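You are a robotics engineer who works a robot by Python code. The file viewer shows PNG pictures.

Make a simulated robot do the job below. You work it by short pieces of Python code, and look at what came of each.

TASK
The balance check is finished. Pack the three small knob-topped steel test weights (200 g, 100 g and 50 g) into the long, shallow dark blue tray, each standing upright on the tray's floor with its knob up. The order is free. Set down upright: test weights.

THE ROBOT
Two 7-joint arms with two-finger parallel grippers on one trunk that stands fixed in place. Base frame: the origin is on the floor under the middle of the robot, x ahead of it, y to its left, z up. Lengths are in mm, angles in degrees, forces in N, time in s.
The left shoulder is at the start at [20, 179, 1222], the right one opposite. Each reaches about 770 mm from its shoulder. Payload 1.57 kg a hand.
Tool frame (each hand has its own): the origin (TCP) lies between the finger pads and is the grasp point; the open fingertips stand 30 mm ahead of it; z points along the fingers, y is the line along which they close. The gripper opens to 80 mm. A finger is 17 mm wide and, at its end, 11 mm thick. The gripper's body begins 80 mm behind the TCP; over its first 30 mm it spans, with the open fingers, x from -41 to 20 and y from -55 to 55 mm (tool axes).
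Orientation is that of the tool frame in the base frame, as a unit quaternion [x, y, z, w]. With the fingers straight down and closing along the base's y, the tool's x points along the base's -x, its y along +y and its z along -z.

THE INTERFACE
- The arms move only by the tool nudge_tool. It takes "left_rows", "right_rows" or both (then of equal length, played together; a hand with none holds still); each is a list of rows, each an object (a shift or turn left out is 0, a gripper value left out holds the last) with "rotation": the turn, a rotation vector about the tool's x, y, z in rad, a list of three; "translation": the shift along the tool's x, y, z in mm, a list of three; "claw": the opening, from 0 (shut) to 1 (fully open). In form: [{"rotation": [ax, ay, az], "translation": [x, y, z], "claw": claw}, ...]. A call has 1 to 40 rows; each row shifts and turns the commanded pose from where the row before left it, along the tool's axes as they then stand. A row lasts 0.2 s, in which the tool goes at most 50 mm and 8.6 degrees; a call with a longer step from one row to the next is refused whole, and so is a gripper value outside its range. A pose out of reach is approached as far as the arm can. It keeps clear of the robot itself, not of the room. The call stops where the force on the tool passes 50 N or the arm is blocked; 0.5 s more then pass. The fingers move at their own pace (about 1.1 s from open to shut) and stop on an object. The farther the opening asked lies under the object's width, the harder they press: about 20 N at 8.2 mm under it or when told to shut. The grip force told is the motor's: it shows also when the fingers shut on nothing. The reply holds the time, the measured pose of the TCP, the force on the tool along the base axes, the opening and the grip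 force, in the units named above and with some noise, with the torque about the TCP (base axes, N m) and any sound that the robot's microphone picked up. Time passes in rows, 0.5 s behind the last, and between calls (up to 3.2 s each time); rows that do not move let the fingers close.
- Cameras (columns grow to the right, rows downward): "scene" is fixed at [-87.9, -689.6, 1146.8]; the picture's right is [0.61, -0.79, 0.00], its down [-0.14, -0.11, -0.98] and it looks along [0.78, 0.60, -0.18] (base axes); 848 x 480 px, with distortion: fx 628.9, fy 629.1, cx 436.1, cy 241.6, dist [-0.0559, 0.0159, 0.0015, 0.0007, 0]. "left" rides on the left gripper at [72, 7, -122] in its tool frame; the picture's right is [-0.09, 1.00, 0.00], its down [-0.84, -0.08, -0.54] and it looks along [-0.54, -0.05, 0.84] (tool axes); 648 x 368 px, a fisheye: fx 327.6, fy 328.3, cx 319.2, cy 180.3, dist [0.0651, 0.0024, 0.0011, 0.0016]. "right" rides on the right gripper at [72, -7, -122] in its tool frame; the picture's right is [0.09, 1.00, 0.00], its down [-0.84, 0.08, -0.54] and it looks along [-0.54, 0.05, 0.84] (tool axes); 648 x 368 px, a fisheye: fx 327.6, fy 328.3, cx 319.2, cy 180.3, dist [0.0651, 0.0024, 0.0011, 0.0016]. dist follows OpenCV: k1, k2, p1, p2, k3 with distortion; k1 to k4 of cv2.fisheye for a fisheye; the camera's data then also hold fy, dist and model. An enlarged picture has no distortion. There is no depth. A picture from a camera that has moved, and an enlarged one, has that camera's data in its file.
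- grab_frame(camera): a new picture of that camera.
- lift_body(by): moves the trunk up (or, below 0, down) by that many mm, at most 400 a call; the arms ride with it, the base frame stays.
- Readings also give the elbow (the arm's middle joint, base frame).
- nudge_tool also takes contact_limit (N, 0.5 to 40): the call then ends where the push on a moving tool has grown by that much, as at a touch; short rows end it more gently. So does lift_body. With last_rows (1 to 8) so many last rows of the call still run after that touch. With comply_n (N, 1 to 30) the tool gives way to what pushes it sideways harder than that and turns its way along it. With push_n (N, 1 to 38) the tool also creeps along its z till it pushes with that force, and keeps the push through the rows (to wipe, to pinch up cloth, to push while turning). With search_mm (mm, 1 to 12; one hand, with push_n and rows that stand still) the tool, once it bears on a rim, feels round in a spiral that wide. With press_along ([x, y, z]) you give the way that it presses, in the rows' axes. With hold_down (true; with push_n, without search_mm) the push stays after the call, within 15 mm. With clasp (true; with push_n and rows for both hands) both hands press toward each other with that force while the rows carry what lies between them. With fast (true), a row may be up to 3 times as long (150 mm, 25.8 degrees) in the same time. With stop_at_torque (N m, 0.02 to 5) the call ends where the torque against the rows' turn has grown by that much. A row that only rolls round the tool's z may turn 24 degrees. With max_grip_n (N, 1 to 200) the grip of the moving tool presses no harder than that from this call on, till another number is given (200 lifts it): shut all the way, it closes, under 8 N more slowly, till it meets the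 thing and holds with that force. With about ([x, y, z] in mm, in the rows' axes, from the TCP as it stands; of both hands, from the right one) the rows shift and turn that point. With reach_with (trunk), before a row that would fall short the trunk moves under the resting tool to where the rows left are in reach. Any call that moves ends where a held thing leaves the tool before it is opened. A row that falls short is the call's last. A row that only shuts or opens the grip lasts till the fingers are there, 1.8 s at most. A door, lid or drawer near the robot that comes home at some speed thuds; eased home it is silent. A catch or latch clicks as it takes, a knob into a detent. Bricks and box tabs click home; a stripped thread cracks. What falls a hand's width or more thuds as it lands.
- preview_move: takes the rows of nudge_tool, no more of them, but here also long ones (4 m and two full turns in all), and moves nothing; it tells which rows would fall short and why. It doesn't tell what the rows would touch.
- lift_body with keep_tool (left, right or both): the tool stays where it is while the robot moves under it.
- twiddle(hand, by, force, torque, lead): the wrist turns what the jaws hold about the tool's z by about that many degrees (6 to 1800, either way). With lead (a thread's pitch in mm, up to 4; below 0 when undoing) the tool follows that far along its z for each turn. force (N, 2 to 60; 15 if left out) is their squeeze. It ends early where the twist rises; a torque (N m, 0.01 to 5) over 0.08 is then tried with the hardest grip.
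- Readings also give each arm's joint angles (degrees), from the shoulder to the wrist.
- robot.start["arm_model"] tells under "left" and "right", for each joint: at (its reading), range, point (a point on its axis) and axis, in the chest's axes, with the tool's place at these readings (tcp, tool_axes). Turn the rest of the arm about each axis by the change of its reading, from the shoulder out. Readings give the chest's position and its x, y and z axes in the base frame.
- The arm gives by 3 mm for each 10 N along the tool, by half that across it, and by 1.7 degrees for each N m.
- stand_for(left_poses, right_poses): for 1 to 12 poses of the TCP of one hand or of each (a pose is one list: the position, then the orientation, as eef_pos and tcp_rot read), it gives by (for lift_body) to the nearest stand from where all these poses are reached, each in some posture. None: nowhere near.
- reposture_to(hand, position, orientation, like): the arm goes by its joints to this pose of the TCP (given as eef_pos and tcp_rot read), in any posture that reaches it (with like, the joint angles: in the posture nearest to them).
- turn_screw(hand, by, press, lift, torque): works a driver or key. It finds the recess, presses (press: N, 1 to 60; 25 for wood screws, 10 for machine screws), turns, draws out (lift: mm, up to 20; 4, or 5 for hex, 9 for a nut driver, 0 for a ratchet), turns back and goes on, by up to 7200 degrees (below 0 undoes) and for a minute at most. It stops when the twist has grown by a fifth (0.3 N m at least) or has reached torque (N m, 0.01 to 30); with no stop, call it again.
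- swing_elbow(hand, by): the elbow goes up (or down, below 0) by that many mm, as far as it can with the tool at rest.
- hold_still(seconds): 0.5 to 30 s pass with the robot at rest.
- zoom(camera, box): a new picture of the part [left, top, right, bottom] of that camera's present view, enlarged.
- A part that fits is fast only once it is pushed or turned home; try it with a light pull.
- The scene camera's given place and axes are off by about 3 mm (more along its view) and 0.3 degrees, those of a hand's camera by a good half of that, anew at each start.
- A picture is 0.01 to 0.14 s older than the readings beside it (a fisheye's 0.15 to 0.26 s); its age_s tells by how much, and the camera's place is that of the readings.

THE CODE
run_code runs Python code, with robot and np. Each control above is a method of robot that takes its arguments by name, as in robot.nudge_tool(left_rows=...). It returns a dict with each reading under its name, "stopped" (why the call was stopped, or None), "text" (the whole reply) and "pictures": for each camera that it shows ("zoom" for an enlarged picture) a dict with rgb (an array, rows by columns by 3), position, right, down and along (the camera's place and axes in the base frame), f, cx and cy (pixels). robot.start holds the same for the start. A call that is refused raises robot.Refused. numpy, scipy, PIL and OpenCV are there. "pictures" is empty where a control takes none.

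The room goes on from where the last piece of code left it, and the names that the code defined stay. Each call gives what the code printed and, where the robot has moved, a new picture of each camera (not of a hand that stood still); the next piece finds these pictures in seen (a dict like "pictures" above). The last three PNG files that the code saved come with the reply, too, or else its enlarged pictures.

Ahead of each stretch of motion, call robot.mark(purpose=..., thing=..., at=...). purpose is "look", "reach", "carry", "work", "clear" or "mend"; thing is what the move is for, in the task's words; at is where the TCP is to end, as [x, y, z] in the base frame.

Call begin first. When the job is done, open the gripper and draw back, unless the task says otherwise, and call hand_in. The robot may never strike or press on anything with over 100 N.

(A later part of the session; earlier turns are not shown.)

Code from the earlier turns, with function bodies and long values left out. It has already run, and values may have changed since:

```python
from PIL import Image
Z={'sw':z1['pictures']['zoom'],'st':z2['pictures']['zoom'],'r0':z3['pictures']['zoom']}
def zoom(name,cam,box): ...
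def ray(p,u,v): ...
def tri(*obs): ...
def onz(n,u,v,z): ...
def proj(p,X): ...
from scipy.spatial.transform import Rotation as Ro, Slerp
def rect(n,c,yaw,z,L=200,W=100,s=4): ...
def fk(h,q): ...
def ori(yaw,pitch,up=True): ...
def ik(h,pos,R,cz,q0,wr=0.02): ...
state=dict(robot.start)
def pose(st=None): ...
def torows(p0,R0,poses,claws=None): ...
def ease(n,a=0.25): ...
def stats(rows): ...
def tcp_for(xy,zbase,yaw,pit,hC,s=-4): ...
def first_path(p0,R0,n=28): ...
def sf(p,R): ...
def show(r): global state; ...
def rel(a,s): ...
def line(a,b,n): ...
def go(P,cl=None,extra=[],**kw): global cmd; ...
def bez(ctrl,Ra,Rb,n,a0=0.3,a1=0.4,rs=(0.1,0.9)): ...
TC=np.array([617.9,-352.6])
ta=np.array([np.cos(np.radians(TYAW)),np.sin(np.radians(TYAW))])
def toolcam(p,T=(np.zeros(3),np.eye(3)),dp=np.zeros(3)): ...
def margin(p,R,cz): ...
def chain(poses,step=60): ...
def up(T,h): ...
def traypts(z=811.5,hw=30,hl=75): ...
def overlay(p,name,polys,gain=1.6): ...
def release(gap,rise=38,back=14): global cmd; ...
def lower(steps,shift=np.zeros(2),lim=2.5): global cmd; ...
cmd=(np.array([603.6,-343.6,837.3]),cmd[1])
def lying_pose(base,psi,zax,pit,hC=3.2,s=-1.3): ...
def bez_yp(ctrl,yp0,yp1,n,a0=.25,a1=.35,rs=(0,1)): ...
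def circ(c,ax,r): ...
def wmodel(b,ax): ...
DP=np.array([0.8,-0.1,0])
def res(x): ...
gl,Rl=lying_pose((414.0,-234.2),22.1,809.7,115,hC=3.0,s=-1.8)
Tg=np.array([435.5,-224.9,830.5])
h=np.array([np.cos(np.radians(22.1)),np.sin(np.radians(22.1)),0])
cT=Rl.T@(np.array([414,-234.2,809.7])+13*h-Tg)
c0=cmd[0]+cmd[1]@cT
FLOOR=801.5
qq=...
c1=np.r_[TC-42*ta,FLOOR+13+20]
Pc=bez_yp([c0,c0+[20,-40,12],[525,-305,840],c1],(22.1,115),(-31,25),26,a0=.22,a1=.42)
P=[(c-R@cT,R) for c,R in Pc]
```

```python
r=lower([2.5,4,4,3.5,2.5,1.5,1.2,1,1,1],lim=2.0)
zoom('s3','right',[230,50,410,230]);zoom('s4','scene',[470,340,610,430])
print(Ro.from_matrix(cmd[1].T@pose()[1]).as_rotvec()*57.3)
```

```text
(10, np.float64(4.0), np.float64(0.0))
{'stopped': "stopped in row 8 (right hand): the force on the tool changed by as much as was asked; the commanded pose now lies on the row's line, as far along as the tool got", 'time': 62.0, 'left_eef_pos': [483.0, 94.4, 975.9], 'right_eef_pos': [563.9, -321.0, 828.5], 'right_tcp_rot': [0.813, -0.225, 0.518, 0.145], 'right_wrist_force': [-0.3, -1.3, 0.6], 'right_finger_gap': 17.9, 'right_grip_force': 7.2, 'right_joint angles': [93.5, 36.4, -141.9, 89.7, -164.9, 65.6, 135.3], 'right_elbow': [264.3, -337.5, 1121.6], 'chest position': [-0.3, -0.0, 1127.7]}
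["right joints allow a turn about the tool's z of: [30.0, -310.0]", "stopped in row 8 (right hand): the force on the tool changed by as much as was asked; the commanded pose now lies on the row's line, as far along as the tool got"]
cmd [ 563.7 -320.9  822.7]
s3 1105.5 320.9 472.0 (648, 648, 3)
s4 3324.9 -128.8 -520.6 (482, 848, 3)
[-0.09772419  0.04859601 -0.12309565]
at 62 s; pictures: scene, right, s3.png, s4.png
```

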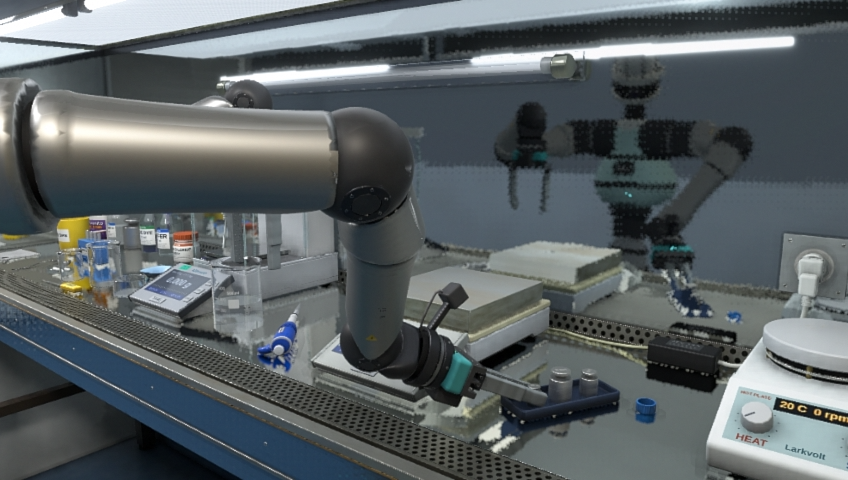

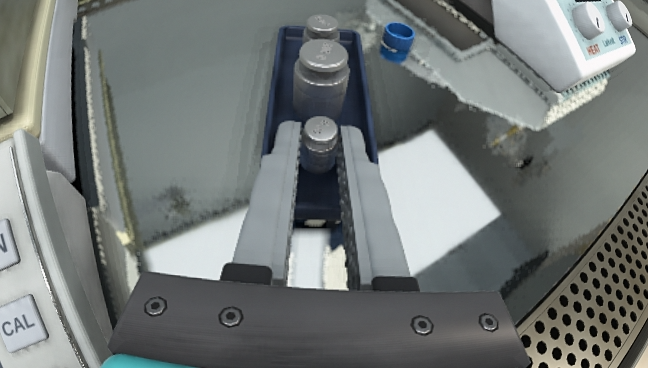

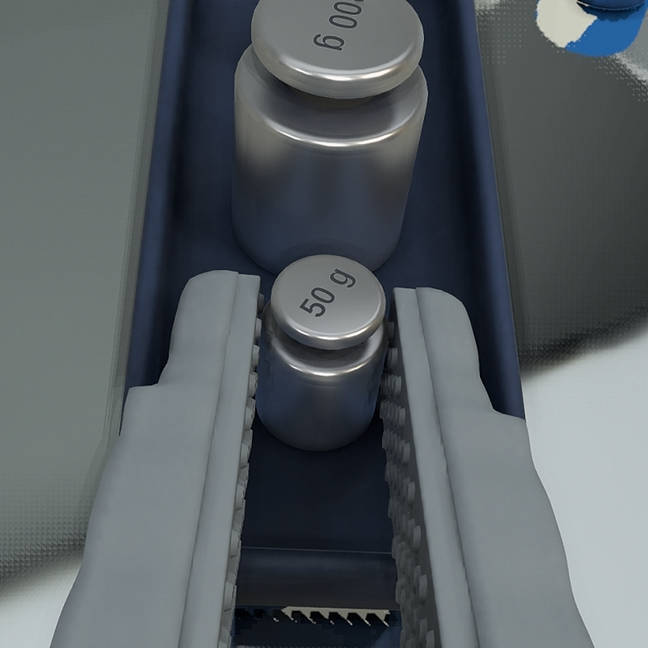

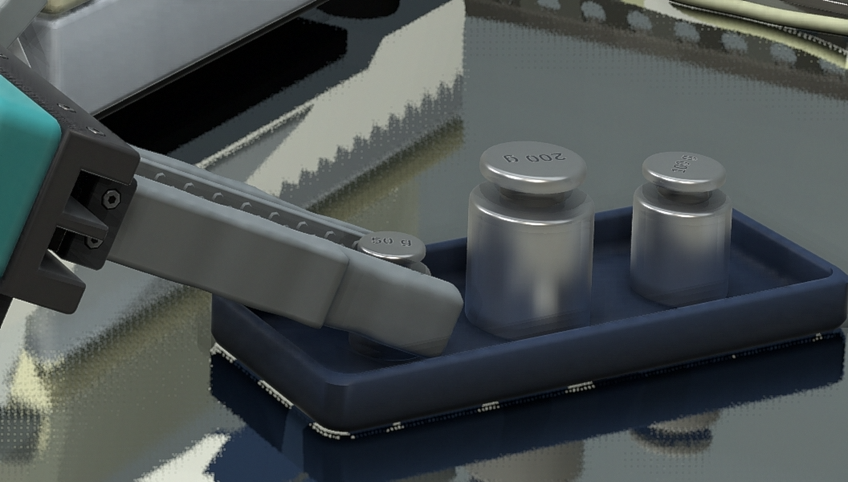

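```python
Z['s3c']=toolcam(Z['s3'],(np.array([563.7,-320.9,828.8]),cmd[1]),DP)
Z['s1c']=toolcam(Z['s1'],(np.array([563.7,-320.9,844.9]),cmd[1]),DP)
print('50 top',tri(('s3c',329,295),('s4',391,242)),'was',tri(('s1c',329,295),('s2',391,175)),'200 top',tri(('s1c',328,115),('s4',533,158)))
zoom('s5','scene',[500,375,560,420])
p=Z['s5'];im=(255*(p['rgb']/255.)**0.55).astype('u1');Image.fromarray(im).save('s5.png')
p=zoom('s6','right',[285,115,355,185]);im=(255*(p['rgb']/255.)**0.55).astype('u1');Image.fromarray(im).save('s6.png')
```

```text
50 top (array([ 583.2, -332.7,  828.6]), [1.0, 1.0]) was (array([ 582.8, -332.3,  845.5]), [0.9, 0.9]) 200 top (array([ 617.6, -351.8,  843.4]), [0.6, 0.6])
s5 6656.2 -573.9 -1414.6 (482, 848, 3)
s6 2417.3 317.9 550.1 (648, 648, 3)
at 62 s; pictures: s5.png, s6.png
```

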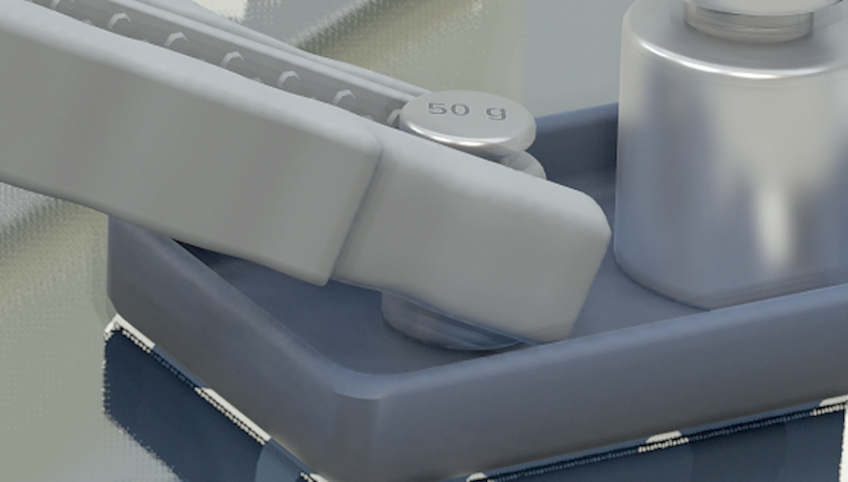

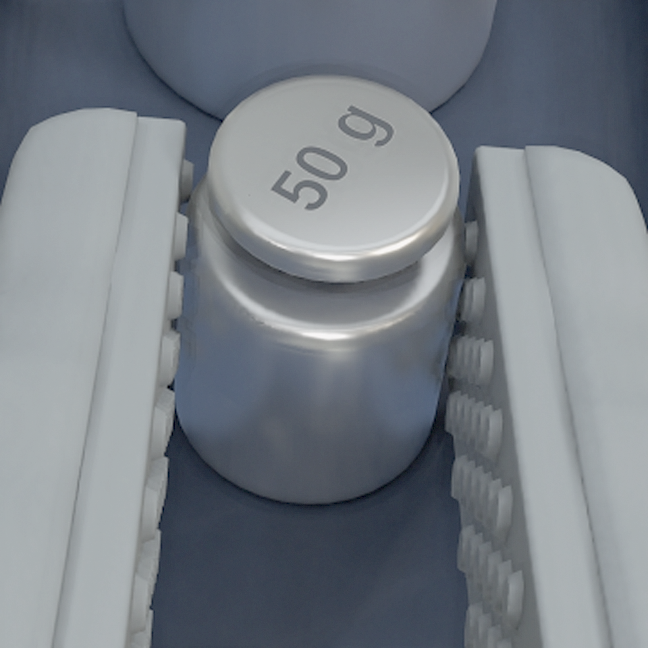

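```python
cmd=(np.array([563.7,-320.9,828.5]),cmd[1])
P1=release(24.5,rise=34,back=16);a=P1[-1][0];end=np.array([490,-305,945.])
P2=bez_yp([a,a+[-20,10,42],end],(-31,25),(-25,48),8,a0=.02,a1=.6)
robot.mark(purpose='clear',thing='50 g test weight',at=end.tolist())
r=go([cmd,cmd]+P1+P2,cl=[24.5/80,None]+[None]*4+[None,1.0]+[None]*6)
zoom('t1','scene',[490,350,630,430]);zoom('t2','scene',[290,230,700,460]);zoom('t3','right',[240,20,420,200])
```

```text
(14, np.float64(17.1), np.float64(4.7))
{'stopped': None, 'time': 65.3, 'left_eef_pos': [483.1, 94.3, 975.9], 'right_eef_pos': [489.8, -305.3, 944.3], 'right_tcp_rot': [0.911, -0.201, 0.352, 0.079], 'right_wrist_force': [-0.1, 0.8, -0.3], 'right_finger_gap': 79.4, 'right_grip_force': 0.0, 'right_joint angles': [111.0, 61.9, -122.2, 114.9, -131.3, 67.9, 90.1], 'right_elbow': [170.5, -425.6, 1170.4], 'chest position': [0.1, 0.4, 1130.3]}
["right joints allow a turn about the tool's z of: [90.0, -270.0]"]
cmd [ 490. -305.  945.]
t1 3726.9 -315.2 -642.8 (482, 848, 3)
t2 1285.4 301.3 27.0 (482, 848, 3)
t3 1078.4 283.1 579.9 (648, 648, 3)
at 65 s; pictures: scene, right, t1.png, t2.png, t3.png
```

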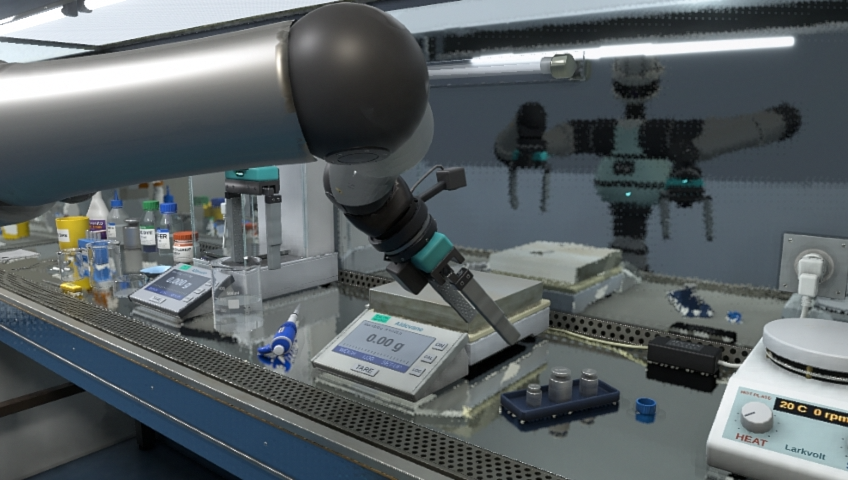

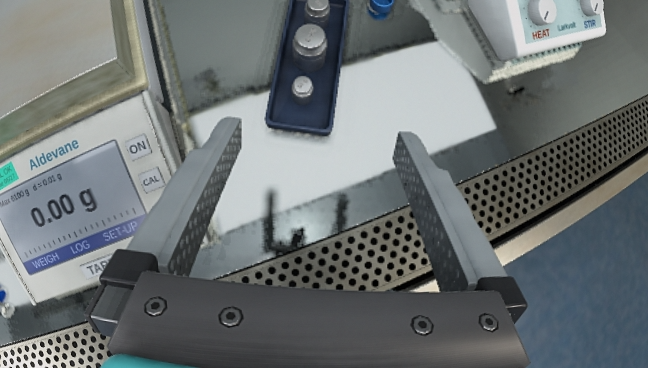

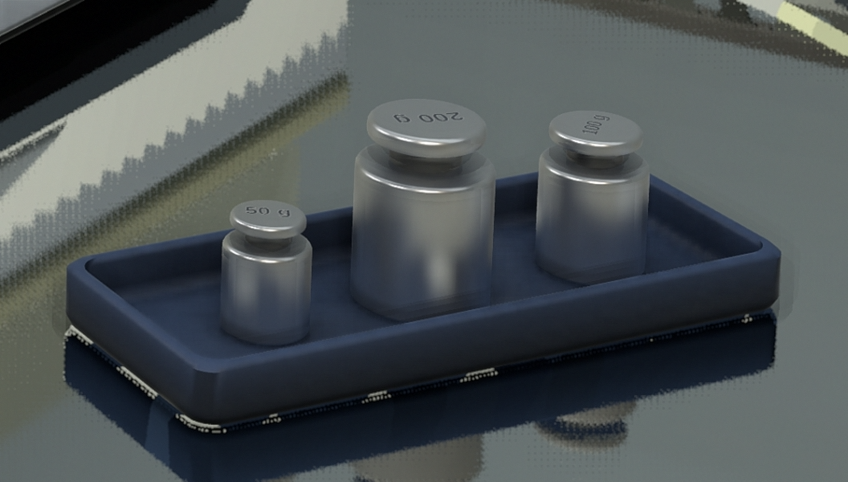

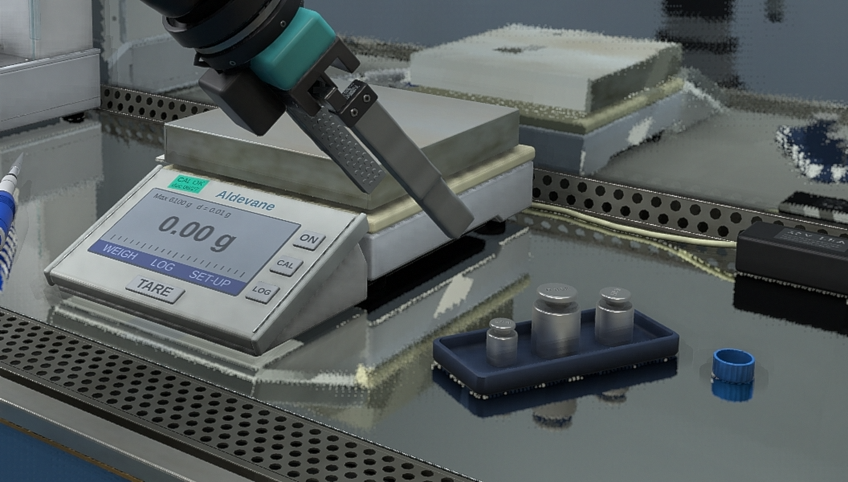

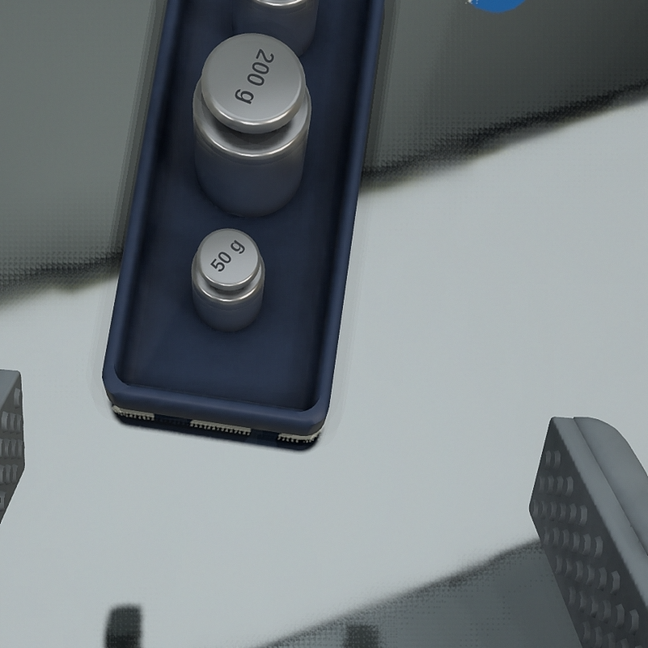

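Request:
hand_in()

```text
Handed in.
```

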